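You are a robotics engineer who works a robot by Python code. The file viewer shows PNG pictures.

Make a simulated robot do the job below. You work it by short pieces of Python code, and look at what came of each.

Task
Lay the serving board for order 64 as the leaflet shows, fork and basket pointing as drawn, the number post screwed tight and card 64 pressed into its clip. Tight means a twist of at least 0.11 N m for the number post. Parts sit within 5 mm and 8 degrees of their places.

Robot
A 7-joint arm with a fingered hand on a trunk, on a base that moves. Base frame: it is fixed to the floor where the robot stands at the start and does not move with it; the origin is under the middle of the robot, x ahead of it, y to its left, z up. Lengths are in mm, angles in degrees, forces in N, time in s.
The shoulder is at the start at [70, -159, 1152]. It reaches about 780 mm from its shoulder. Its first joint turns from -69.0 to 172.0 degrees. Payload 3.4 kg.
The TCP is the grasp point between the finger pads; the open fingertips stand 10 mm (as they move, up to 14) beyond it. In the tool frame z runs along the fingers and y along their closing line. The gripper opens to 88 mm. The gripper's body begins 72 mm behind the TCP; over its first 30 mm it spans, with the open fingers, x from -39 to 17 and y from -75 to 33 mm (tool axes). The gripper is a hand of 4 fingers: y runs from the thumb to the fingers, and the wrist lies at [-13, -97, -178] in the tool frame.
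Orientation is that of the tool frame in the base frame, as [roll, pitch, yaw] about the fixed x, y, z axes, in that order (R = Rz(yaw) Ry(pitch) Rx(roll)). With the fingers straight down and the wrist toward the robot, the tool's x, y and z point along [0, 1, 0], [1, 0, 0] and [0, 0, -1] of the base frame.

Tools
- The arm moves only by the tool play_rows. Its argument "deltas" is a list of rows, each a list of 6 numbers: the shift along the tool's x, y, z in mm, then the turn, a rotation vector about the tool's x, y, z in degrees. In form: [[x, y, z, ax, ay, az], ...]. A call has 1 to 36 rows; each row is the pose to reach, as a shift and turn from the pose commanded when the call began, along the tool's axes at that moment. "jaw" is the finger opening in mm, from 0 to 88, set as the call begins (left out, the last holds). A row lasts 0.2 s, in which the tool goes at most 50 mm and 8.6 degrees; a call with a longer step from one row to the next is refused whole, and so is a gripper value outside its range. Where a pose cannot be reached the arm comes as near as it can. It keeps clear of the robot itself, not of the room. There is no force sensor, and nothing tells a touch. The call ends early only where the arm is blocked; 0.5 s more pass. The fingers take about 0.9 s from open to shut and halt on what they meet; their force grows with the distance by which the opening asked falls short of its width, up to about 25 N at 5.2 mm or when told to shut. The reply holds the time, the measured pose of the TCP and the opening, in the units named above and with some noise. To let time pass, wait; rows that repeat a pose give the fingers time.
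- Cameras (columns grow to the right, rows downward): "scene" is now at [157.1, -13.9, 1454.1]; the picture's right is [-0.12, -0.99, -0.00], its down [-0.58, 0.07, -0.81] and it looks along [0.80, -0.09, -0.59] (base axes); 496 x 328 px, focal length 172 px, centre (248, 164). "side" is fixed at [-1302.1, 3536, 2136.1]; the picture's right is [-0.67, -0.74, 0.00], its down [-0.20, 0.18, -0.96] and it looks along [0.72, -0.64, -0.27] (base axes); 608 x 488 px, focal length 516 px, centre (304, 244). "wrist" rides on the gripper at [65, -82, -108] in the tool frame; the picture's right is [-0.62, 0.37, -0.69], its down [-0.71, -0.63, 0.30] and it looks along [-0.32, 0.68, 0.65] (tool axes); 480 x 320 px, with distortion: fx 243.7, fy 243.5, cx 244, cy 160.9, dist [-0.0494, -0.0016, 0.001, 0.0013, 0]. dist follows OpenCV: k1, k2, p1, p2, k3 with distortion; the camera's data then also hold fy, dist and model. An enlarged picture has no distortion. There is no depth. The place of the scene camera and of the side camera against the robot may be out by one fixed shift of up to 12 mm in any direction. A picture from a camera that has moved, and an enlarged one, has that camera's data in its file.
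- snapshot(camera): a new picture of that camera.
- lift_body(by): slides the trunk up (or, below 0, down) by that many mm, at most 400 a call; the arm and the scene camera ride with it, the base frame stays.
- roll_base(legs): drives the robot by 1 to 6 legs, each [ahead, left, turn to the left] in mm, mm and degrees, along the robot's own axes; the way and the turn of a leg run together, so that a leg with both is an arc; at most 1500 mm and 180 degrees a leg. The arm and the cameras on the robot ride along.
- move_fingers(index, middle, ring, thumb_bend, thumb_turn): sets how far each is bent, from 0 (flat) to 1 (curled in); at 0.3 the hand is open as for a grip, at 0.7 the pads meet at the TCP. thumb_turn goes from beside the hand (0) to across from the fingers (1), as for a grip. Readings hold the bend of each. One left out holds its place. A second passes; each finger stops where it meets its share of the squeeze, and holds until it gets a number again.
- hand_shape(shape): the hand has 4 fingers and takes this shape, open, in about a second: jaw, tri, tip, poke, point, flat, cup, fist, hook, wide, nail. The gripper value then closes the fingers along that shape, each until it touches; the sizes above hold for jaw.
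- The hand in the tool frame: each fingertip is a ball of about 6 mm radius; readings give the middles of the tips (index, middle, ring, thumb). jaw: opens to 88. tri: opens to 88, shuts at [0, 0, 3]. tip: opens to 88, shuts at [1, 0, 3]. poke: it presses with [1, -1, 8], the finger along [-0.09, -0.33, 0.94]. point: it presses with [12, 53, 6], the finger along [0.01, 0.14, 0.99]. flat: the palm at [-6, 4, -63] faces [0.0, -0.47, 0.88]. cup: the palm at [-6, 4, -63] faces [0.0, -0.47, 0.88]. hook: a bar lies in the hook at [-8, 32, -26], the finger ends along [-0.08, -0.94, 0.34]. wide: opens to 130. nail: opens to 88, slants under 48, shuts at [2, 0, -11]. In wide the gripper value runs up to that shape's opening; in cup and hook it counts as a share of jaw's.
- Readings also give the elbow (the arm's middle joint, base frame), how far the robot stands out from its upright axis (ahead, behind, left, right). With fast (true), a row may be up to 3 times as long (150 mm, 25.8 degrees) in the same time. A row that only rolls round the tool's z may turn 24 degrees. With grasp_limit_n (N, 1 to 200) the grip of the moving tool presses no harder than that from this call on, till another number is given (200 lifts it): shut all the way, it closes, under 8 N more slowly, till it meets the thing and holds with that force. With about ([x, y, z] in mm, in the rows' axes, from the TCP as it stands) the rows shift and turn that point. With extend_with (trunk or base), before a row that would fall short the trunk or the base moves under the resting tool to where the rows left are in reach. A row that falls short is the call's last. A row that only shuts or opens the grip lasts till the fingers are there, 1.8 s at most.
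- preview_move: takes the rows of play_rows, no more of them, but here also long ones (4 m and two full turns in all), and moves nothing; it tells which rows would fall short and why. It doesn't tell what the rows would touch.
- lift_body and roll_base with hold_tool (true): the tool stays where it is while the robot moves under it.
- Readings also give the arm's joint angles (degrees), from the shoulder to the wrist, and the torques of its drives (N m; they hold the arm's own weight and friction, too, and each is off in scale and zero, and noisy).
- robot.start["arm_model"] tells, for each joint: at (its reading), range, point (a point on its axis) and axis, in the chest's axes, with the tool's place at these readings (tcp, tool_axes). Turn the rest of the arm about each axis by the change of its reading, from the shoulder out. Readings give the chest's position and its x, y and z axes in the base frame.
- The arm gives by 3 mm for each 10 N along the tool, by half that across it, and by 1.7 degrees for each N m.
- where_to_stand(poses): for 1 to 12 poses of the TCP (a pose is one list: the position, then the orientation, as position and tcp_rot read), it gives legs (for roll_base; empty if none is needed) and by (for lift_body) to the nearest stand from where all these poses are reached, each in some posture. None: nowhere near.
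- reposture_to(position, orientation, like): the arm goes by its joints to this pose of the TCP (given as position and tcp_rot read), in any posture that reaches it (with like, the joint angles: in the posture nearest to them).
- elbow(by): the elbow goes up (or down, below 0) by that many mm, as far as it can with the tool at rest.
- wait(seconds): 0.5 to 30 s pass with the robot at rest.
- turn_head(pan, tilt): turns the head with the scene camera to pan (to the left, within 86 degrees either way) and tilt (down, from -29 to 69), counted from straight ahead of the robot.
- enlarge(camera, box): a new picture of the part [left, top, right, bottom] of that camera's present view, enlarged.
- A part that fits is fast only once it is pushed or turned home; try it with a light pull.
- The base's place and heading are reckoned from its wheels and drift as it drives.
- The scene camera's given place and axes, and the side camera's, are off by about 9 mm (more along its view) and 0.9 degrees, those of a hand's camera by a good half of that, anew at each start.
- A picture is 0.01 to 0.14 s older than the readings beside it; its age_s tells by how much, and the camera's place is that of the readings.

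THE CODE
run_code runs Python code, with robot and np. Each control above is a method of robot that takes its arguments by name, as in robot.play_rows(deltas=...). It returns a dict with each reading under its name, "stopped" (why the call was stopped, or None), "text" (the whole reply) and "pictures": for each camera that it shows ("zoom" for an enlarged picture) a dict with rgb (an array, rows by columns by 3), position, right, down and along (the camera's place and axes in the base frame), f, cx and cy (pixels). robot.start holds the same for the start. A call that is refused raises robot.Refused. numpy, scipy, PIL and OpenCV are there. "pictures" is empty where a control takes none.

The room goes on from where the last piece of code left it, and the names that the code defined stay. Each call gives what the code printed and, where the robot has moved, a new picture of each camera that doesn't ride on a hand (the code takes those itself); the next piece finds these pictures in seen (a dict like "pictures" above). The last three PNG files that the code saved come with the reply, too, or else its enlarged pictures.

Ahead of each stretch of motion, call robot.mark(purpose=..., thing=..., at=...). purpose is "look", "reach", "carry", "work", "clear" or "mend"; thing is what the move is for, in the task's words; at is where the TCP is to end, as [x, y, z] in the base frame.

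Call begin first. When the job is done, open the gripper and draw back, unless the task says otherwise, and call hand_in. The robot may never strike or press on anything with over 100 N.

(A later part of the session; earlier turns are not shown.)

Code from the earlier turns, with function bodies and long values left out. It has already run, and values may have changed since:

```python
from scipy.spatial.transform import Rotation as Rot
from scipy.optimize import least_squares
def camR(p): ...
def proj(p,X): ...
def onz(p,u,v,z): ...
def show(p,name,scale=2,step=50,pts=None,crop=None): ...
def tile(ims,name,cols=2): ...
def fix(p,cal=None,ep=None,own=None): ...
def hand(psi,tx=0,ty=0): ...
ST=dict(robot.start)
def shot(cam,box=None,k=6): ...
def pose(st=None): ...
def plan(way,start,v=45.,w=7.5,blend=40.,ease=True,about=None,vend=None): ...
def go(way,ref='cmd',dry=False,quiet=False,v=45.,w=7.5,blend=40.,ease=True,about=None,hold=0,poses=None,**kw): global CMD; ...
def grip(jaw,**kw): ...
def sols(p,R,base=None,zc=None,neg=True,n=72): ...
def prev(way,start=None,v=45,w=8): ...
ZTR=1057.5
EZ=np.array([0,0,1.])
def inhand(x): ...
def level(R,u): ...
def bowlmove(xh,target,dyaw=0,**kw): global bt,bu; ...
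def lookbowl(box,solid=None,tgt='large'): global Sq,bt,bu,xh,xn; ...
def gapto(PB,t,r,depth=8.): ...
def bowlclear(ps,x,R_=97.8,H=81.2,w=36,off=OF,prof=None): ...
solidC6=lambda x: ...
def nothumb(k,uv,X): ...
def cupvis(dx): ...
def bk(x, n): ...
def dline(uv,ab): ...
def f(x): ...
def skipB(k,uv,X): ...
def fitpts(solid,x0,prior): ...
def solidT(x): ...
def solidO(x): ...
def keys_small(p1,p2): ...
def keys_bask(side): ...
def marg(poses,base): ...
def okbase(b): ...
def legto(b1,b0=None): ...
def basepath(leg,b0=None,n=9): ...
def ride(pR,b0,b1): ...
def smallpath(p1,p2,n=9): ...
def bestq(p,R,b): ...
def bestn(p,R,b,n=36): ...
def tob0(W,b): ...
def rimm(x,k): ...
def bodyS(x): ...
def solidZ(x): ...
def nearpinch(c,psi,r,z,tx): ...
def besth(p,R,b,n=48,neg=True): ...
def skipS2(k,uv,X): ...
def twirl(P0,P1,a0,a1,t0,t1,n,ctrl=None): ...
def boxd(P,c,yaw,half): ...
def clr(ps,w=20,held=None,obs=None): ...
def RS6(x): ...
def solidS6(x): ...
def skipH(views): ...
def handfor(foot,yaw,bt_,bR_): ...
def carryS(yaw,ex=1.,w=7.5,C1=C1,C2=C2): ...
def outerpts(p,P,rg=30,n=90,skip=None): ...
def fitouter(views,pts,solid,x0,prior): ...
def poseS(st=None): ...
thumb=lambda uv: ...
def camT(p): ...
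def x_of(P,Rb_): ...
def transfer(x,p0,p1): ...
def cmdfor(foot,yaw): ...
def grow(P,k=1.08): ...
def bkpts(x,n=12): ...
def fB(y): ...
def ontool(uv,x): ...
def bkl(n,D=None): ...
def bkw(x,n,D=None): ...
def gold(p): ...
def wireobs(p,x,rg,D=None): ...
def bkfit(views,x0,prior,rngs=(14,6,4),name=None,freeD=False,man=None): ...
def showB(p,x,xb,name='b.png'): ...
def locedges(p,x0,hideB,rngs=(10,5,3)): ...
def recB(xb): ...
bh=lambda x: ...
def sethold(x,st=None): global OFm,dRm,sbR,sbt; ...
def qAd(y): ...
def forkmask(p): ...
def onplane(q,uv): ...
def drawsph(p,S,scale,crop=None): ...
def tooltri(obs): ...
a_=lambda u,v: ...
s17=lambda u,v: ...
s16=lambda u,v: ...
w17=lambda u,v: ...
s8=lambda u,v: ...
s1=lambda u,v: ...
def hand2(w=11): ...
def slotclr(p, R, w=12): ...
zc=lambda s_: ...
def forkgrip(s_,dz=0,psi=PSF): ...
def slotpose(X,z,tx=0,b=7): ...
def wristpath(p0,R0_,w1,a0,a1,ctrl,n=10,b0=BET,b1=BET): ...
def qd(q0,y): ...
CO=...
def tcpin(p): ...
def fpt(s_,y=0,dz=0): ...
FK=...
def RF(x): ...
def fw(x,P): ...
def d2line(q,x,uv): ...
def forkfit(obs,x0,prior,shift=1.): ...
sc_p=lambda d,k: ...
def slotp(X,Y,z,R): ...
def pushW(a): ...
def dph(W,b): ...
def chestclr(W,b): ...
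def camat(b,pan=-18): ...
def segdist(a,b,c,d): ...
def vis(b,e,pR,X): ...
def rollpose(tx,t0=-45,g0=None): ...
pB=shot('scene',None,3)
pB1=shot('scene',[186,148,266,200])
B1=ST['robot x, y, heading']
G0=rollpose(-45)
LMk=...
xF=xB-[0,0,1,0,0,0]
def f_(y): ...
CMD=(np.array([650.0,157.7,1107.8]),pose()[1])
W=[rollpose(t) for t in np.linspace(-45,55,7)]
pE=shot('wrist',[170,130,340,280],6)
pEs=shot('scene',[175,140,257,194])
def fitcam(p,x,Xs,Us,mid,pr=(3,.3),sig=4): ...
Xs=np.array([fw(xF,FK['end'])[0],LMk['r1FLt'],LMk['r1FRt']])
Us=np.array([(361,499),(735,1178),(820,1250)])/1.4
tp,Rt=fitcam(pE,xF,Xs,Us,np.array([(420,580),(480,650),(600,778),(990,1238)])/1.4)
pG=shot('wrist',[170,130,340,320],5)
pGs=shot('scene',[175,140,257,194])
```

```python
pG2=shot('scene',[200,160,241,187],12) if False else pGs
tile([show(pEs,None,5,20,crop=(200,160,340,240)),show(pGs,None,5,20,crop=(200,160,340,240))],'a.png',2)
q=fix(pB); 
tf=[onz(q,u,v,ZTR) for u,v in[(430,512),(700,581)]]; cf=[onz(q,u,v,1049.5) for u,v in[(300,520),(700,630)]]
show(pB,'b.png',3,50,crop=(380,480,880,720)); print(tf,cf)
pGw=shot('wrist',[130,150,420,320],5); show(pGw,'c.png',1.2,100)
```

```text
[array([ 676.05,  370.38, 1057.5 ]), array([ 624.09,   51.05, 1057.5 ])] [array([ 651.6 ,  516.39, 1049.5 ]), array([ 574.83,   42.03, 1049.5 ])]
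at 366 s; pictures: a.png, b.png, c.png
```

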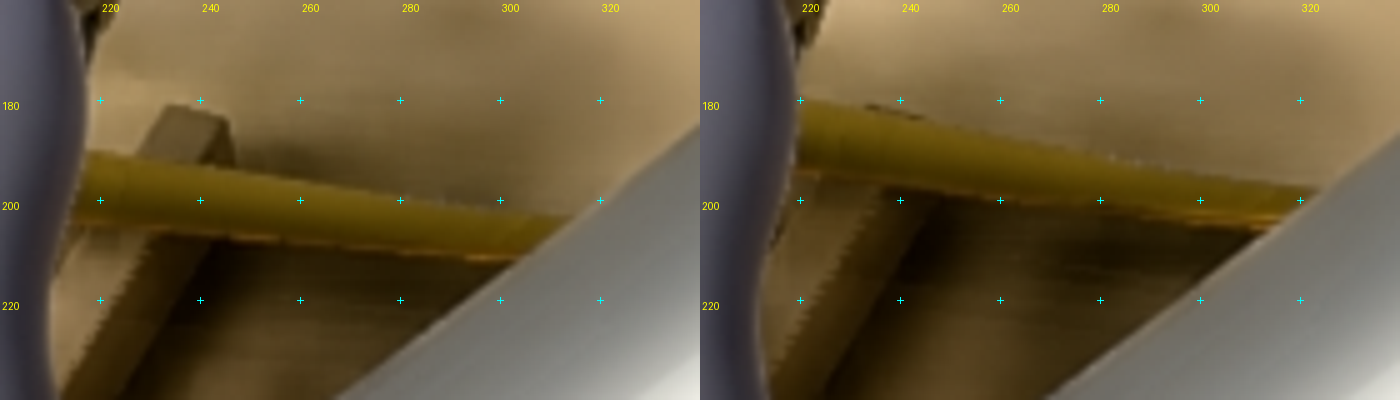

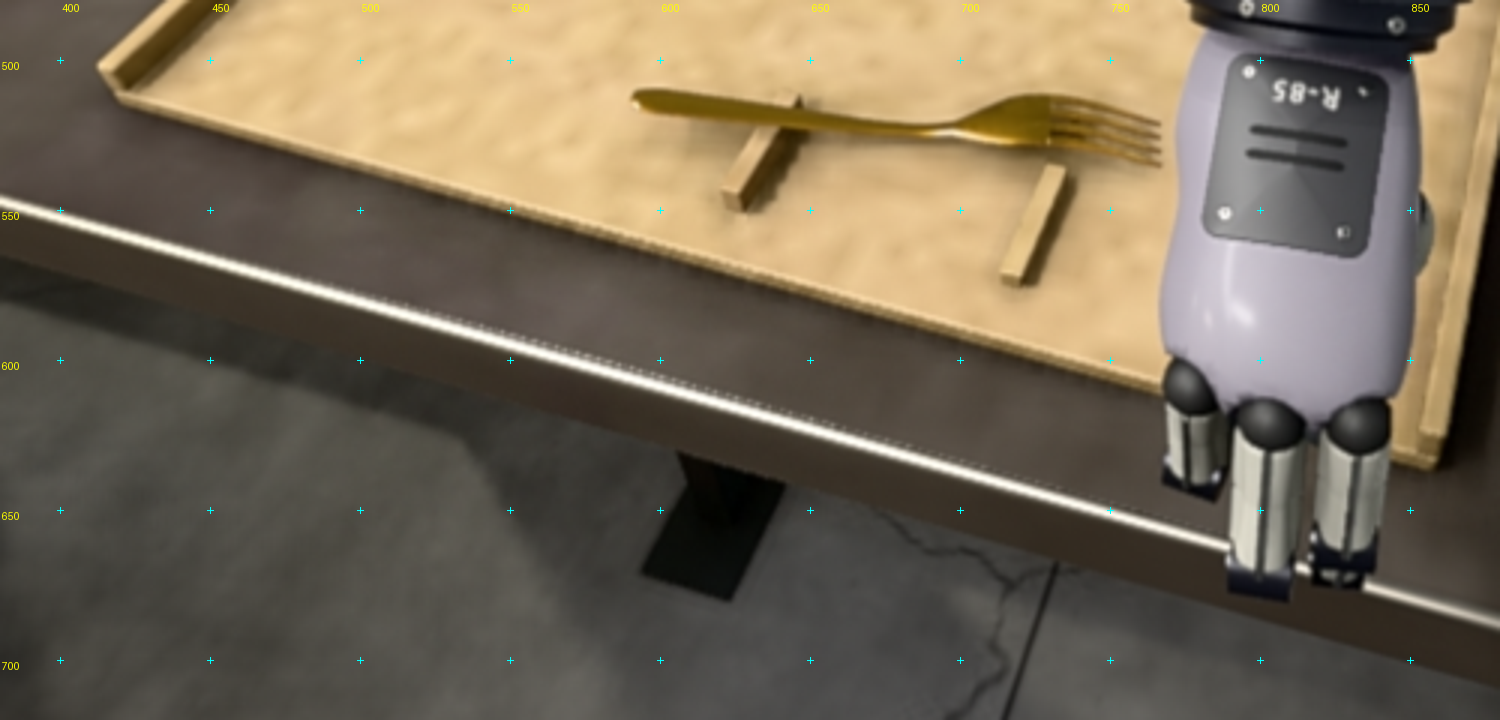

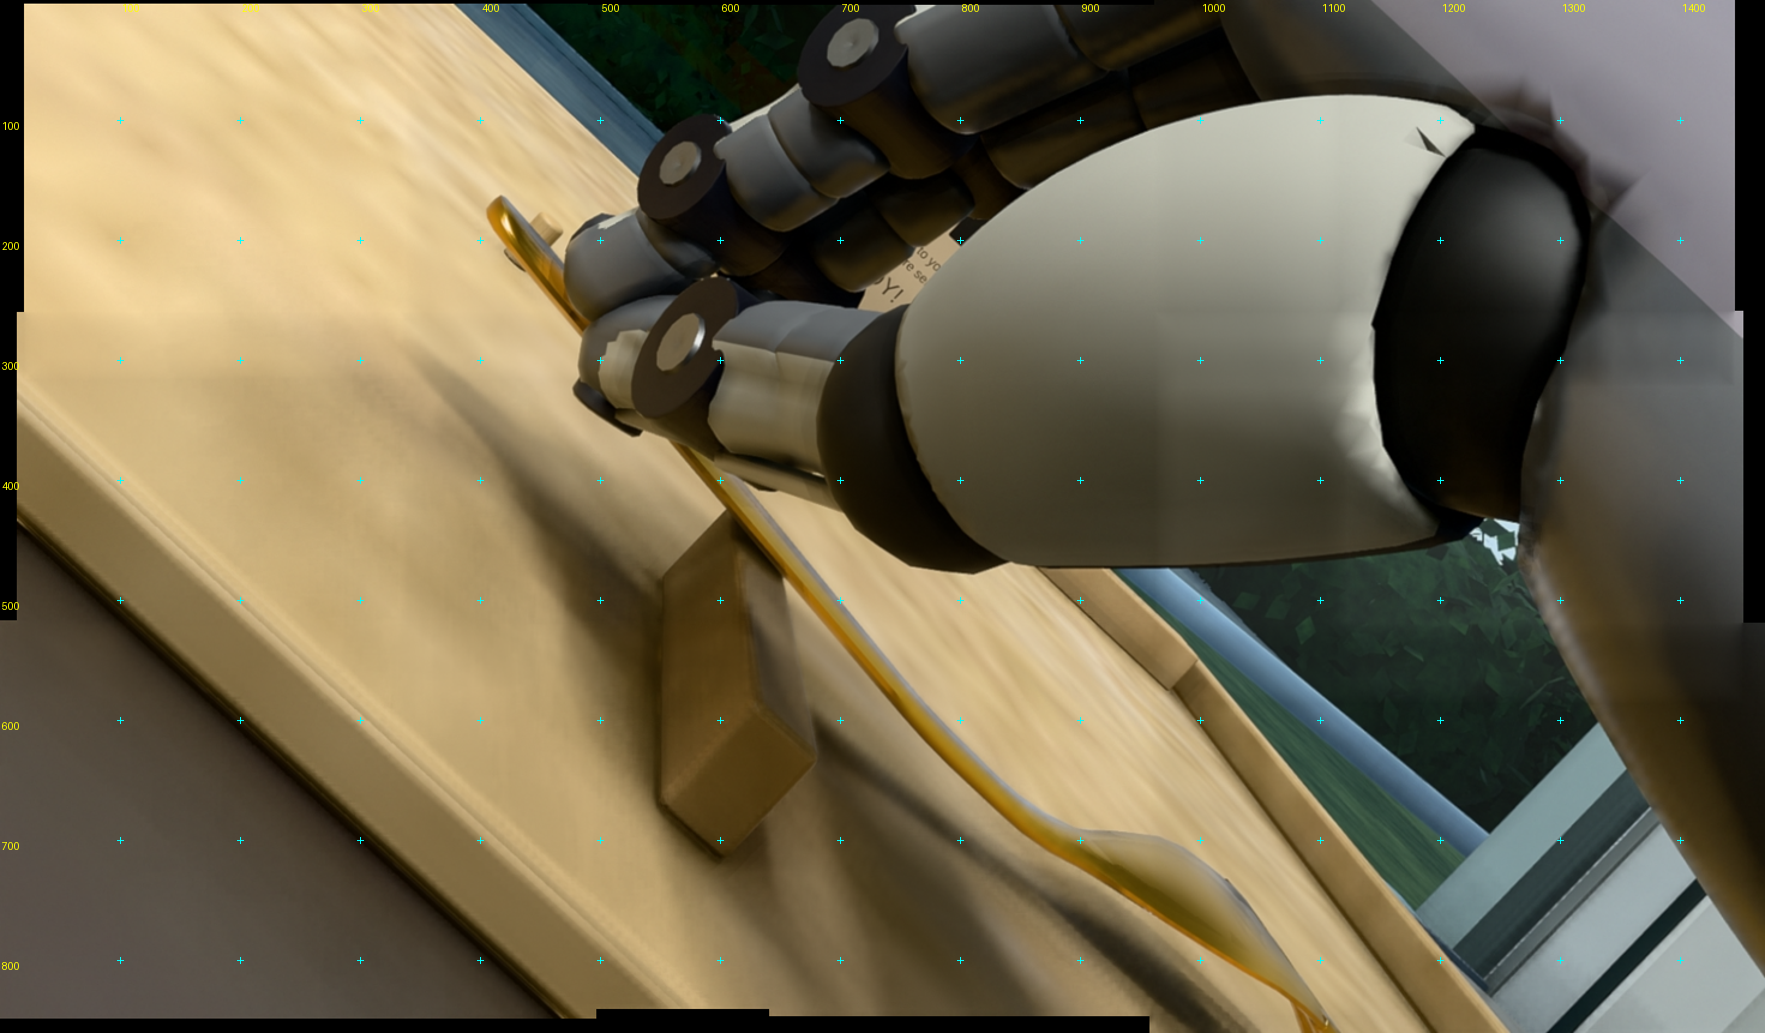

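```python
q=fix(pB1); LMk['r1BLb']=np.r_[LMk['r1BLt'][:2],ZTR]
Xs=np.array([LMk[n] for n in('r1FLt','r1FRt','r1FLb','r1FRb','r1BLb','r1BLt')]); Us=np.array([(754,704),(816,759),(659,801),(721,860),(661,580),(729,507)])/1.2
tpG,RtG=fitcam(pGw,xF,Xs,Us,[],pr=(3,.25),sig=3); print(tpG)
def camfrom(p,tp,Rt):
    q0=fix(p); R=Rt@pose(p['st'])[1].T@camR(q0); q=dict(q0); q.update(position=tp+Rt@CO,right=R[:,0],down=R[:,1],along=R[:,2]); return q
qG=camfrom(pGw,tpG,RtG)
# scene: anchor on the rest's far top edge
qs=fix(pEs); print('rest far corners (scene now)',onz(qs,200+167/5,160+104/5,1070.8),onz(qs,200+225/5,160+118/5,1070.8),LMk['r1BLt'])
qs2=fix(pGs); dS=LMk['r1BLt']-onz(qs2,200+166/5,160+104/5,1070.8); qs2['position']=qs2['position']+dS; print(dS)
midS=[np.array([200+(u-700)/5,160+v/5]) for u,v in[(820,137),(900,153),(1000,168),(1100,181),(1200,197),(1270,206)]]
ptsW={'end':(494,205),'c2':(1228,879),'c1':(1298,1000)}; midW=[(540,268),(720,480),(800,578),(900,692),(1000,795),(1060,838)]
def f_(y):
    return np.r_[((proj(qG,fw(y,np.array([FK[n] for n in ptsW])))-np.array(list(ptsW.values()))/1.2)/4).ravel(),[d2line(qG,y,np.array(uv)/1.2)/3 for uv in midW],[d2line(qs2,y,uv)/.7 for uv in midS],(y-xF)/[20,3,10,10,5,10]]
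s=least_squares(f_,xF); xG=s.x; print(xG,np.sqrt(np.diag(np.linalg.inv(s.jac.T@s.jac))),s.fun.round(1))
print(fw(xG,np.array([FK['end'],fpt(20),fpt(48),FK['t1'],FK['t4']])))
print('in tool',(fw(xG,np.array([fpt(s_,0) for s_ in(0,12,20,28)]))-tpG)@RtG)
def ball(q,c,r,n=24):
    d=c-q['position']; d/=np.linalg.norm(d); a=np.cross(d,EZ); a/=np.linalg.norm(a); b=np.cross(d,a); t=np.linspace(0,2*np.pi,n,endpoint=False)[:,None]; return proj(q,c+r*(np.cos(t)*a+np.sin(t)*b))
tips=np.array(ST['fingertips'])@RtG.T+tpG
show(pGw,'a.png',3,0,crop=(380,130,760,480),pts=np.vstack([ball(qG,tips[i],6.3) for i in(0,3)]+[proj(qG,fw(xG,np.array([fpt(s_,y) for s_ in range(0,60,10) for y in(-5.8,5.8)])))]))
```

```text
[-2.56  1.22 -0.34  0.18 -0.05 -0.12] [1.24 1.03 0.79 0.24 0.21 0.22] [ 3.3  1.3  1.5 -0.8 -1.5  1.8 -4.3 -3.  -0.3  1.4  1.6 -0.4 -0.9  0.4 -0.1  0.7 -0.2 -0.5]
[ 677.6   158.77 1084.22]
rest far corners (scene now) [ 699.16  131.02 1070.8 ] [ 697.97  124.16 1070.8 ] [ 699.42  130.83 1070.8 ]
[ 0.24 -0.28  0.  ]
[ 688.58  180.16 1082.3   181.26    3.44  -86.17] [0.71 0.46 0.32 1.92 0.2  0.38] [-1.2  0.9 -3.8 -1.5  2.5  3.3 -0.4 -0.4 -0.3  0.4 -0.6 -0.8  0.2 -0.5 -0.1  0.5 -0.2 -0.7  0.5  0.5 -0.1  0.2 -0.1 -0.3]
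[[ 688.65  179.77 1080.46]
 [ 689.98  160.44 1077.72]
 [ 691.9   132.75 1072.98]
 [ 691.4    -8.76 1058.  ]
 [ 711.56   -7.44 1058.44]]
in tool [[19.55  5.55 13.58]
 [ 7.54  4.86 13.39]
 [-0.47  4.28 13.4 ]
 [-8.48  3.7  13.41]]
at 366 s; pictures: a.png
```

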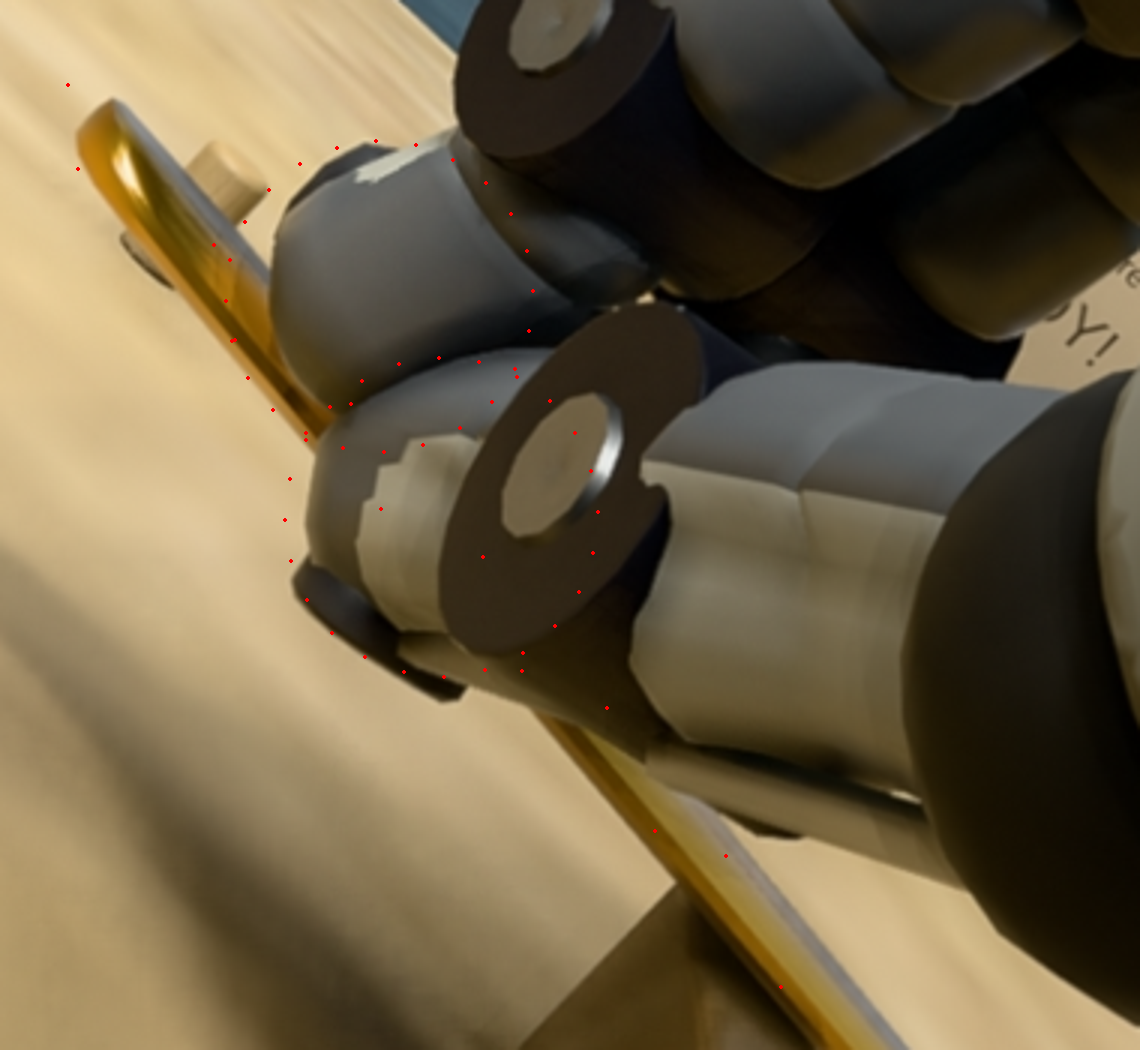

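```python
q=fix(pB)
ce=[onz(q,380+u/3,480+v/3,1049.5) for u,v in[(20,205),(1200,538)]]; te=[onz(q,380+u/3,480+v/3,ZTR) for u,v in[(140,94),(1140,382)]]; print(ce,te)
def edgeclr(p,R,w):
    S=hand2(w); P=S[:,:3]@R.T+p; out=[]
    for e,z in((te,ZTR),(ce,1049.5)):
        t=(e[0]-e[1])/np.linalg.norm(e[0]-e[1]); n=np.array([t[1],-t[0],0]); a=np.maximum(-(P-e[0])@n,0); d=np.hypot(a,np.maximum(P[:,2]-z,0))-S[:,3]; i=d.argmin(); out.append((round(d[i],1),S[i,:3].round()))
        d2=np.where(S[:,2]<-45,d,99); i=d2.argmin(); out.append((round(d2[i],1),S[i,:3].round()))
    return out
gH=fw(xG,fpt(19))[0]; PF=xG[5]+90
for tx in(-55,-60,-64,-68):
    for ty in(8,12):
        R=hand(PF,tx,ty); p=gH-R@[0,-4,2.0]; print(tx,ty,p,edgeclr(p,R,21))
        sl=[(round(m),qq.round()) for m,qq,e,J in sols(p,R,B1,1218,neg=False) if qq[5]>0 and qq[0]>40]; print('    ',max(sl,key=lambda a:a[0]) if sl else None)
```

```text
[array([ 626.74,  394.53, 1049.5 ]), array([ 555.3 ,  -35.21, 1049.5 ])] [array([ 676.5 ,  374.67, 1057.5 ]), array([ 601.77,  -11.78, 1057.5 ])]
-55 8 [ 690.6   160.86 1082.25] [(np.float64(2.9), array([  0., -17.,   3.])), (np.float64(16.5), array([  2., -30., -45.])), (np.float64(10.9), array([  0., -17.,   3.])), (np.float64(24.5), array([  2., -30., -45.]))]
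     (22, array([  41.,   19.,  118.,  111.,  -46.,   93., -102.]))
-55 12 [ 690.62  160.56 1082.2 ] [(np.float64(3.1), array([  0., -17.,   3.])), (np.float64(16.5), array([  2., -30., -45.])), (np.float64(11.1), array([  0., -17.,   3.])), (np.float64(24.5), array([  2., -30., -45.]))]
     (22, array([ 41.,  19., 118., 111., -46.,  93., -98.]))
-60 8 [ 690.22  160.83 1082.29] [(np.float64(2.4), array([  0., -17.,   3.])), (np.float64(11.8), array([  2., -30., -45.])), (np.float64(10.4), array([  0., -17.,   3.])), (np.float64(18.1), array([-13., -63., -98.]))]
     (20, array([ 44.,  21., 112., 109., -49.,  95., -97.]))
-60 12 [ 690.24  160.53 1082.24] [(np.float64(2.5), array([  0., -17.,   3.])), (np.float64(12.0), array([  2., -30., -45.])), (np.float64(10.5), array([  0., -17.,   3.])), (np.float64(17.1), array([ -23.,  -61., -100.]))]
     (20, array([ 44.,  21., 112., 109., -49.,  95., -93.]))
-64 8 [ 689.91  160.81 1082.3 ] [(np.float64(2.0), array([  0., -17.,   3.])), (np.float64(8.1), array([  2., -30., -45.])), (np.float64(10.0), array([  0., -17.,   3.])), (np.float64(10.8), array([-13., -63., -98.]))]
     (21, array([ 43.,  20., 112., 107., -54.,  94., -96.]))
-64 12 [ 689.93  160.5  1082.25] [(np.float64(2.2), array([  0., -17.,   3.])), (np.float64(8.3), array([  2., -30., -45.])), (np.float64(9.8), array([ -23.,  -61., -100.])), (np.float64(9.8), array([ -23.,  -61., -100.]))]
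     (20, array([ 43.,  20., 112., 107., -54.,  95., -92.]))
-68 8 [ 689.6   160.79 1082.29] [(np.float64(0.9), array([ -1., -23., -13.])), (np.float64(4.4), array([  2., -30., -45.])), (np.float64(3.8), array([ -23.,  -61., -100.])), (np.float64(3.8), array([ -23.,  -61., -100.]))]
     (22, array([ 42.,  20., 111., 105., -59.,  93., -94.]))
-68 12 [ 689.62  160.49 1082.23] [(np.float64(1.0), array([ -1., -23., -13.])), (np.float64(4.6), array([  2., -30., -45.])), (np.float64(2.8), array([ -23.,  -61., -100.])), (np.float64(2.8), array([ -23.,  -61., -100.]))]
     (21, array([ 42.,  19., 111., 105., -60.,  94., -90.]))
at 366 s; pictures: none, as the robot has not moved
```

```python
CMD=(tpG.copy(),CMD[1])
RH=hand(PF,-64,8.5); G1=(gH-RH@[0,-4,1.5],RH); pre1=(G1[0]-22*RH[:,2],RH); print(G1[0],pre1[0])
def rollpose2(tx):
    k=(tx+64)/(50+64); R=hand(PF,tx,8.5-5.5*min(1,k*1.6)); return gH+[1.8+3*k,0,3.6+8*min(1,k*1.6)]-R@[0,0,2],R
prev([pre1,G1]+[rollpose2(t) for t in np.linspace(-45,55,6)],w=8)
ps_=plan([pre1],CMD,12,5); print([edgeclr(p,R,21)[0][0] for p,R in ps_],[edgeclr(p,R,21)[3][0] for p,R in ps_])
robot.mark(purpose='mend',thing='fork',at=[float(v) for v in pre1[0]])
go(None,poses=ps_,jaw=21)
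pH=shot('wrist',[130,130,420,320],5); pHs=shot('scene',[175,140,257,194])
show(pH,'a.png',1.1,100,pts=np.r_[proj(fix(pH),np.array([LMk[n] for n in LMk if n[:2]!='r2'])),proj(fix(pH),fw(xG,np.array([fpt(s_,0) for s_ in range(0,190,10)])))]); show(pHs,'b.png',2,100)
```

```text
[ 690.36  160.83 1082.08] [ 670.72  158.09 1091.62]
18 every row is in reach
fingertips at the last pose, as now bent (base frame): [[696.0, 168.0, 1087.0], [696.0, 153.0, 1087.0], [735.0, 140.0, 1123.0], [694.0, 161.0, 1092.0]]
[np.float64(6.7), np.float64(7.6), np.float64(8.7), np.float64(9.8), np.float64(10.9), np.float64(11.4)] [np.float64(34.7), np.float64(32.6), np.float64(30.5), np.float64(28.3), np.float64(26.2), np.float64(25.5)]
{'time': 367.4, 'position': [671.7, 157.0, 1091.5], 'tcp_rot': [116.0, -8.4, 94.0], 'width': 20.3, 'bend': [0.6, 0.6, 0.95, 0.6, 1.0], 'fingertips': [[6.4, 16.3, 2.7], [-6.6, 16.4, 3.7], [-20.7, -5.9, -47.1], [0.2, -16.2, 2.2]], 'joint angles': [115.1, -2.1, 39.8, 112.0, 30.1, 115.3, -25.9], 'joint torques': [8.34, 1.44, 3.38, -1.34, -0.29, 0.42, -0.06], 'elbow': [536.7, -29.6, 1317.4], 'chest position': [181.3, -56.9, 1216.4], 'robot x, y, heading': [177.8, -58.2, 25.4]}
meas-cmd [ 0.98 -1.09 -0.12] [-0.1  -0.01  0.17]
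at 367 s; pictures: scene, side, a.png, b.png
```

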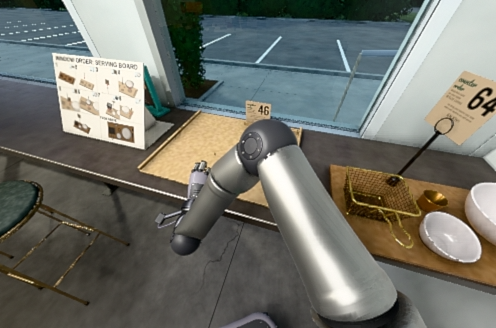

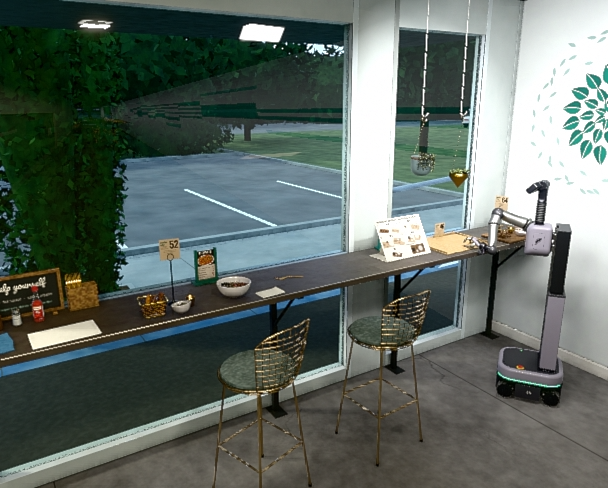

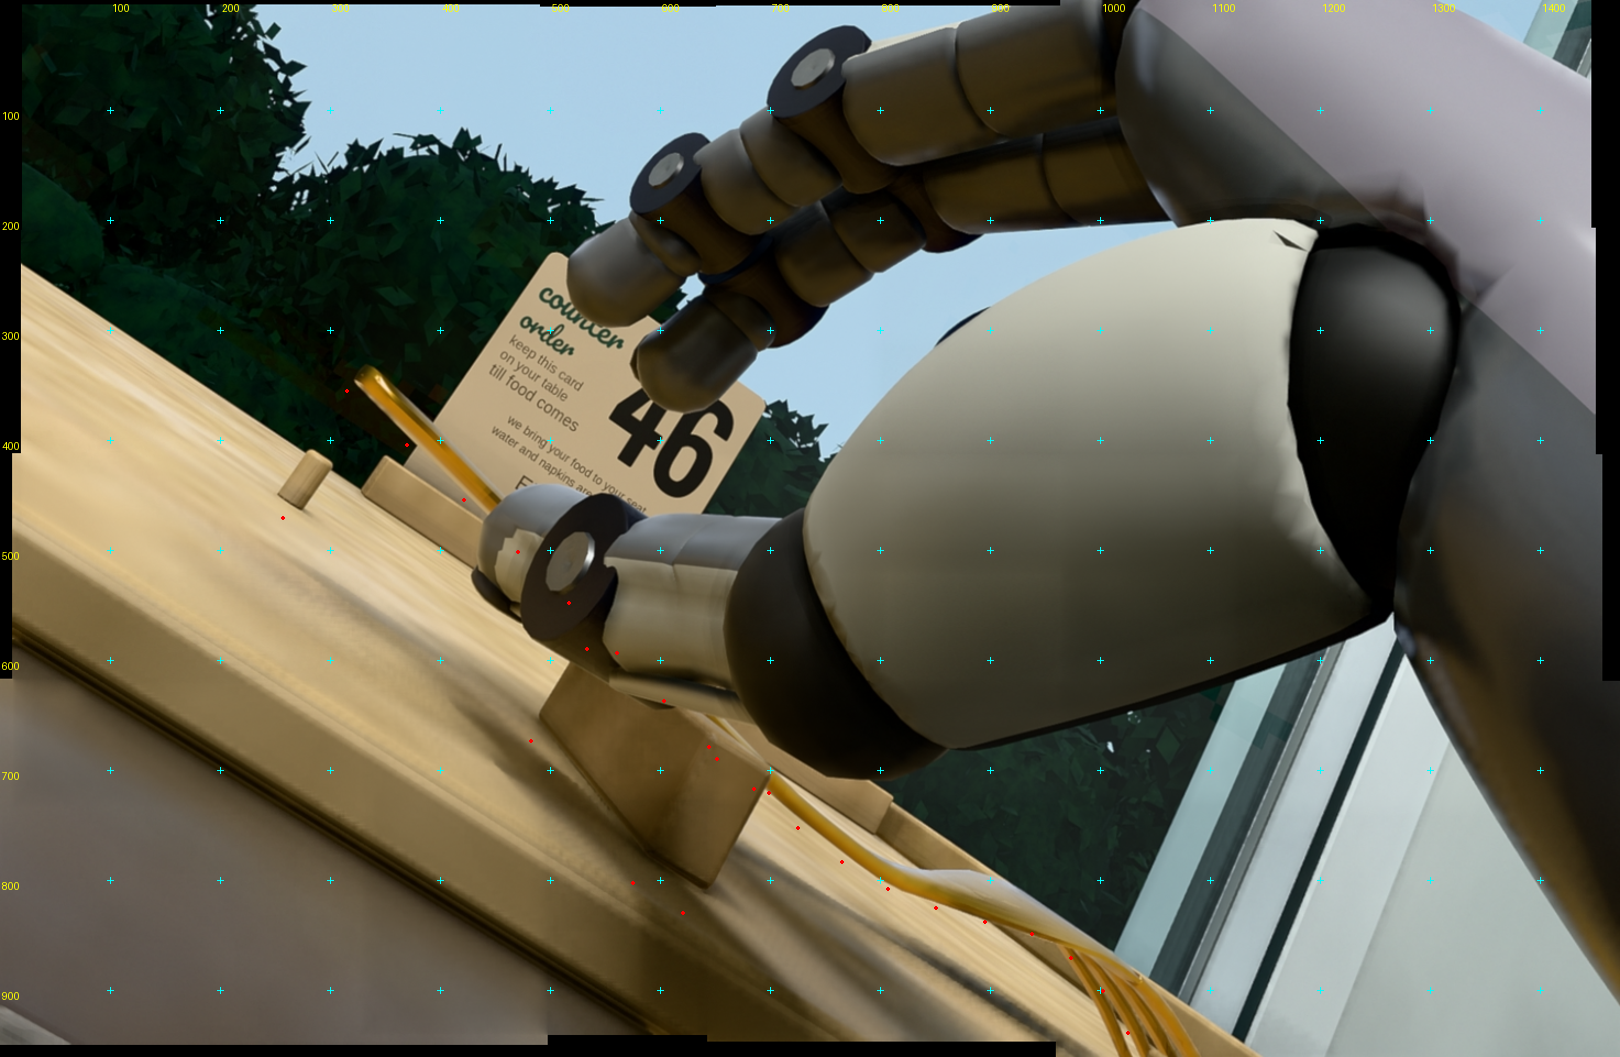

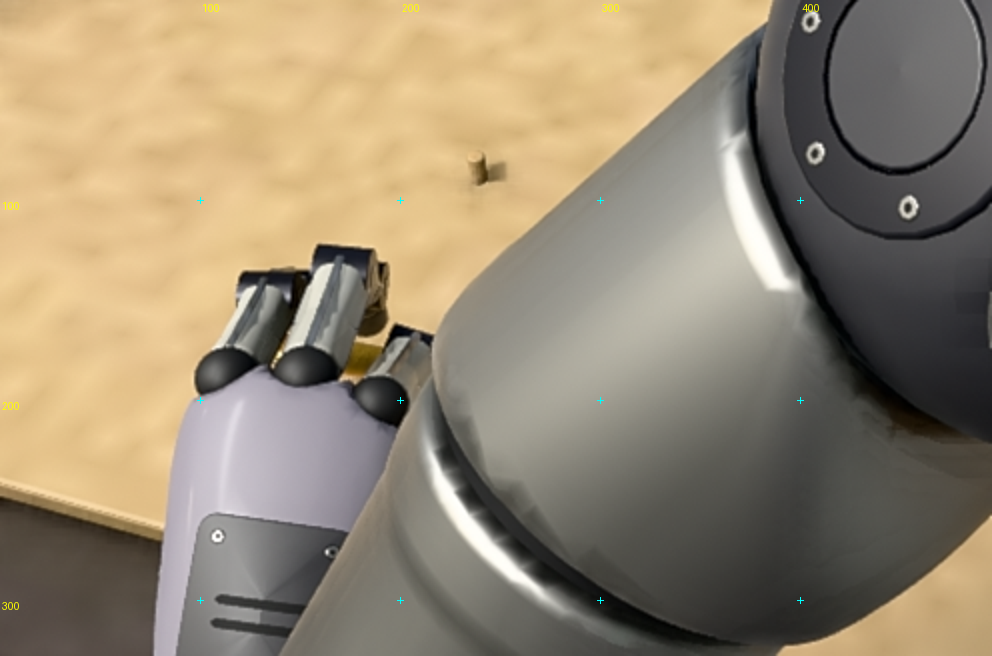

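```python
Xs=np.array([LMk[n] for n in('peg','r1BLb','r1FLb','r1FRb','r1FRt')]+[fw(xG,FK['end'])[0]]); Us=np.array([(291,501),(540,716),(655,851),(708,888),(770,776),(364,376)])/1.1
tpH,RtH=fitcam(pH,xG,Xs,Us,np.array([(420,425),(480,483),(800,805),(860,852)])/1.1,pr=(3,.3),sig=3); print(tpH,pose()[0],CMD[0])
print('in tool',(fw(xG,np.array([fpt(s_,0) for s_ in(0,12,19,26)]))-tpH)@RtH)
qH=camfrom(pH,tpH,RtH); tips=np.array(ST['fingertips'])@RtH.T+tpH
show(pH,'a.png',1.6,0,crop=(200,180,1150,950),pts=np.vstack([ball(qH,tips[i],6) for i in(0,1,3)]+[proj(qH,Xs),proj(qH,fw(xG,np.array([fpt(s_,0) for s_ in range(0,190,10)])))]))
print(robot.preview_move(deltas=[[0,0,0,0,0,0]])['text'],tips)
```

```text
[-0.47  1.57 -2.19 -0.03  0.19 -0.38] [0.72 0.85 0.53 0.19 0.18 0.22] [ 0.2  0.6  0.6  1.6 -1.8  1.7 -3.2 -0.6  3.8 -2.2  0.7 -0.   0.1  0.2 -0.3 -0.6 -0.2  0.5 -0.7 -0.1  0.6 -1.3]
[ 670.9   158.8  1090.45] [ 671.7  157.  1091.5] [ 670.72  158.09 1091.62]
in tool [[18.65 -3.09 22.72]
 [ 6.62 -2.88 22.7 ]
 [-0.41 -2.9  22.76]
 [-7.43 -2.92 22.81]]
every row is in reach
fingertips at the last pose, as now bent (base frame): [[681.0, 163.0, 1106.0], [683.0, 149.0, 1103.0], [629.0, 131.0, 1103.0], [666.0, 159.0, 1076.0]] [[ 680.22  163.76 1104.67]
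 [ 681.96  151.04 1102.43]
 [ 627.54  133.29 1102.76]
 [ 665.58  160.93 1075.13]]
at 367 s; pictures: scene, side, a.png
```

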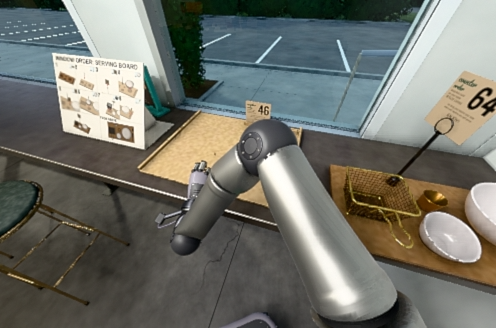

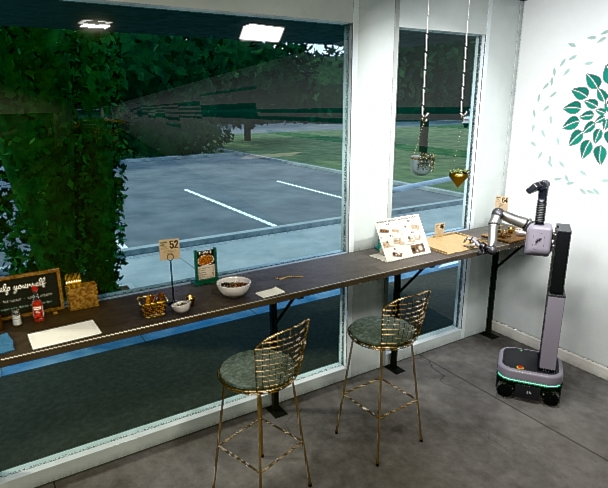

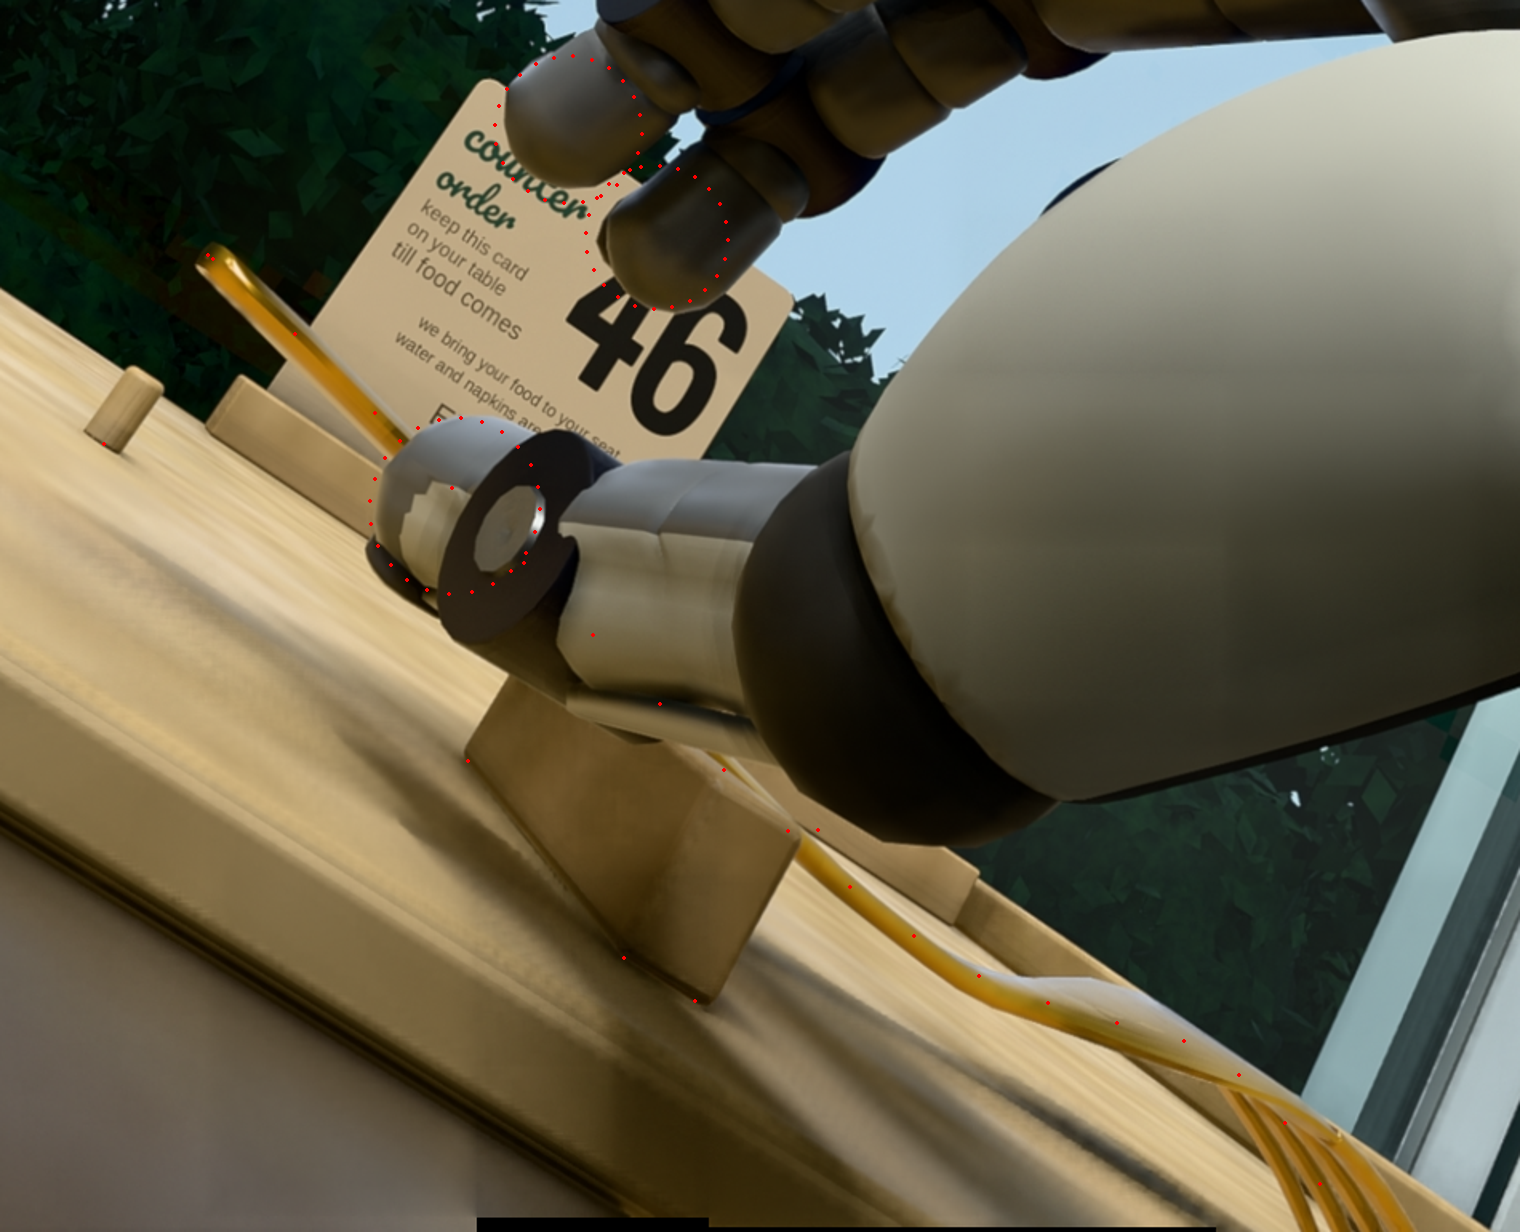

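```python
CMD=(tpH.copy(),CMD[1])
G1=(CMD[0]+CMD[1]@[0,.8,21.2],CMD[1]); print(G1[0],edgeclr(*G1,20.5))
robot.mark(purpose='reach',thing='fork',at=[float(v) for v in G1[0]])
go([G1],v=9)
pI=shot('wrist',[130,130,420,320],5); pIs=shot('scene',[175,140,257,194])
show(pI,'a.png',1.1,100,pts=np.r_[proj(fix(pI),np.array([LMk[n] for n in LMk if n[:2]!='r2'])),proj(fix(pI),fw(xG,np.array([fpt(s_,0) for s_ in range(0,190,10)])))])
tile([show(p,None,4,20,crop=(80,80,260,300),pts=proj(fix(p),fw(xG,np.array([fpt(s_,y) for s_ in range(0,60,10) for y in(-5.6,5.6)])))) for p in(pHs,pIs)],'b.png',2)
```

```text
[ 690.18  161.36 1081.97] [(np.float64(2.0), array([  0., -17.,   3.])), (np.float64(7.9), array([  2., -30., -45.])), (np.float64(10.0), array([  0., -17.,   3.])), (np.float64(10.3), array([-13., -63., -98.]))]
{'time': 368.5, 'position': [689.6, 160.2, 1083.6], 'tcp_rot': [116.0, -8.3, 93.9], 'width': 20.3, 'bend': [0.6, 0.6, 0.95, 0.6, 1.0], 'fingertips': [[6.4, 16.3, 2.7], [-6.6, 16.4, 3.7], [-20.7, -5.9, -47.1], [0.2, -16.2, 2.2]], 'joint angles': [117.6, -6.9, 33.9, 108.5, 35.1, 109.0, -20.6], 'joint torques': [8.79, 2.1, 2.58, -1.67, -0.27, 0.42, 0.05], 'elbow': [521.0, -18.8, 1324.5], 'chest position': [181.0, -56.6, 1216.2], 'robot x, y, heading': [177.8, -58.2, 25.4]}
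meas-cmd [-0.58 -1.16  1.63] [-0.2  -0.01  0.07]
at 369 s; pictures: scene, side, a.png, b.png
```

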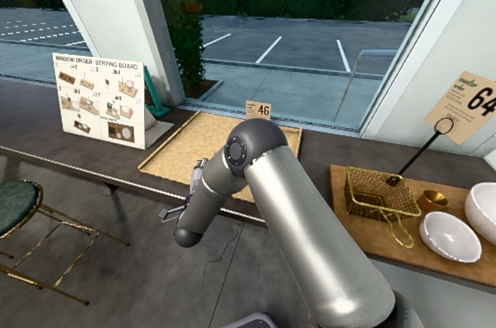

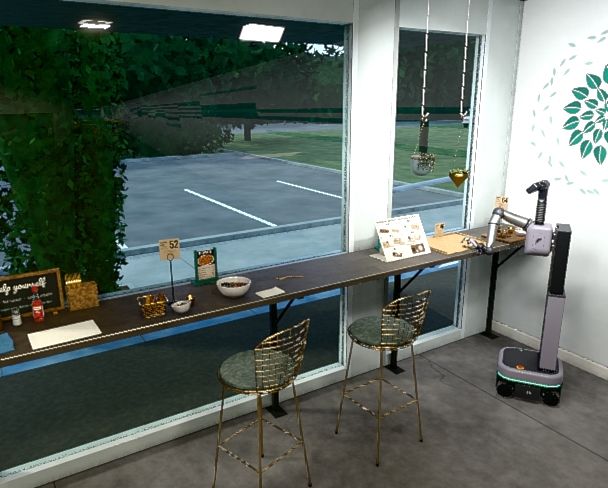

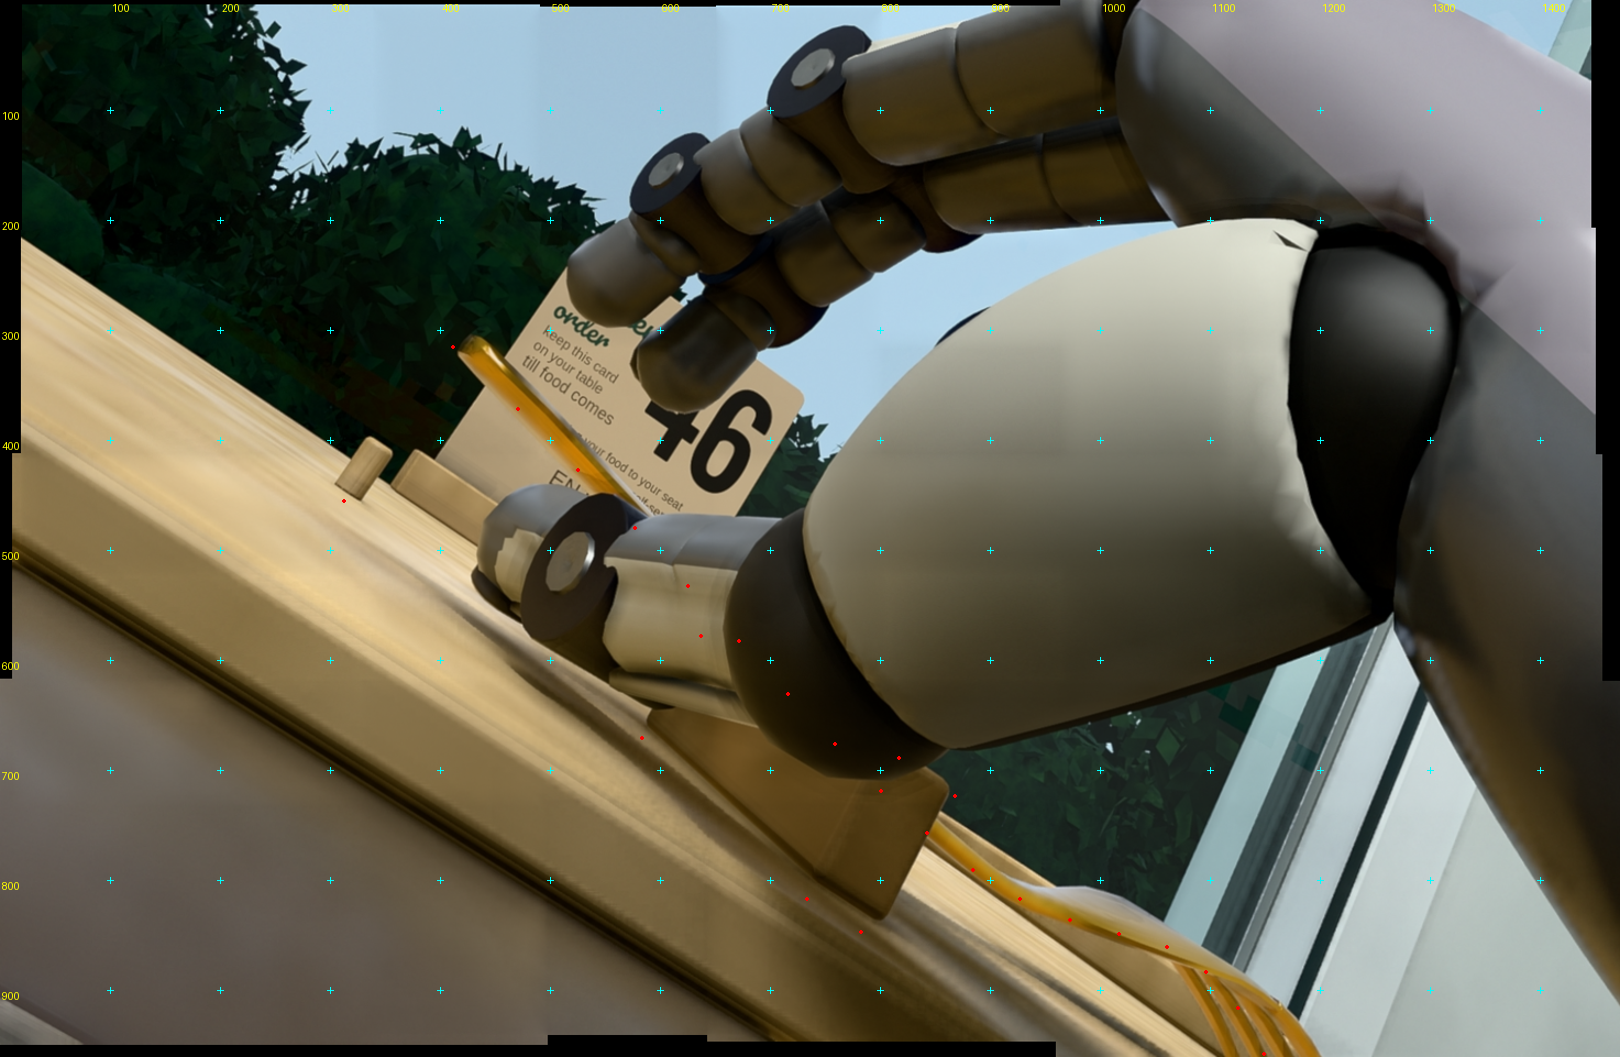

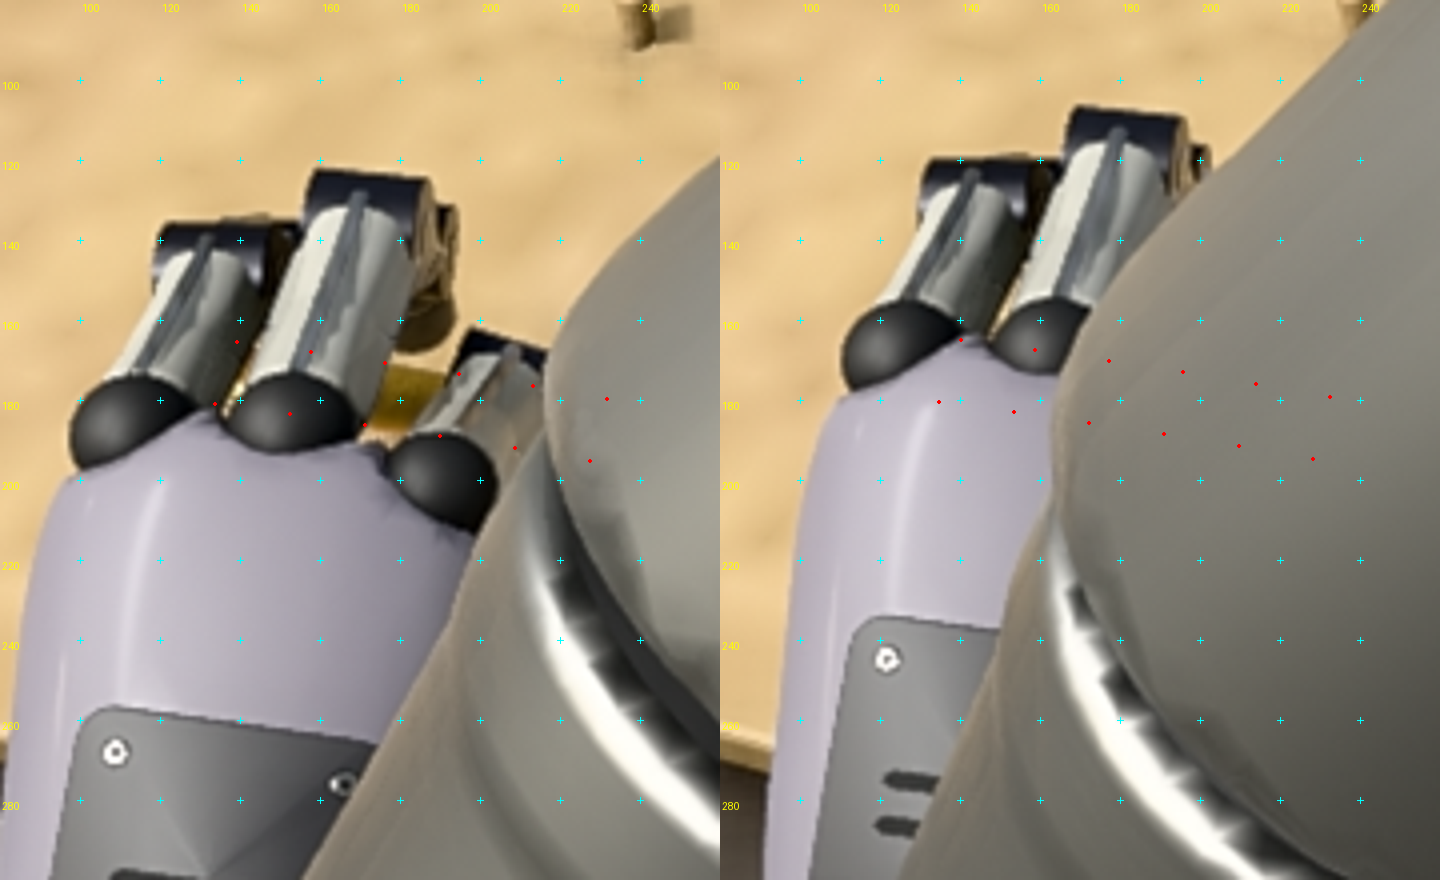

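```python
Xs=np.array([LMk[n] for n in('peg','r1BLb','r1FLb','r1FRb','r1FRt')]+[fw(xG,FK['end'])[0]]); Us=np.array([(349,491),(646,719),(815,878),(883,921),(950,789),(467,345)])/1.1
tpI,RtI=fitcam(pI,xG,Xs,Us,np.array([(540,408),(600,466),(950,843),(1000,885)])/1.1,pr=(3,.3),sig=3); print(tpI,pose()[0],CMD[0])
print('in tool',(fw(xG,np.array([fpt(s_,0) for s_ in(0,12,19,26)]))-tpI)@RtI)
# cross-check in the scene picture taken one step earlier: middle tip against the handle
qs=fix(pHs); tipsH=np.array(pHs['st']['fingertips'])@RtH.T+tpH
show(pHs,'a.png',12,10,crop=(150,130,220,200),pts=np.vstack([ball(qs,tipsH[1],5.7),proj(qs,fw(xG,np.array([fpt(s_,y) for s_ in range(14,32,2) for y in(-5.8,5.8)])))]))
```

```text
[-0.58  1.58 -1.48 -0.35  0.16 -0.33] [0.54 0.76 0.45 0.17 0.17 0.22] [ 0.1  0.2  0.8  2.4  0.2  1.6 -4.4 -1.2  3.5 -1.7  0.9 -1.   0.7  1.6 -0.4 -1.5 -0.2  0.5 -0.5 -1.2  0.5 -1.1]
[ 690.43  160.23 1082.85] [ 689.6  160.2 1083.6] [ 690.18  161.36 1081.97]
in tool [[19.59 -4.84  1.74]
 [ 7.56 -4.72  1.76]
 [ 0.53 -4.78  1.85]
 [-6.49 -4.84  1.93]]
at 369 s; pictures: a.png
```

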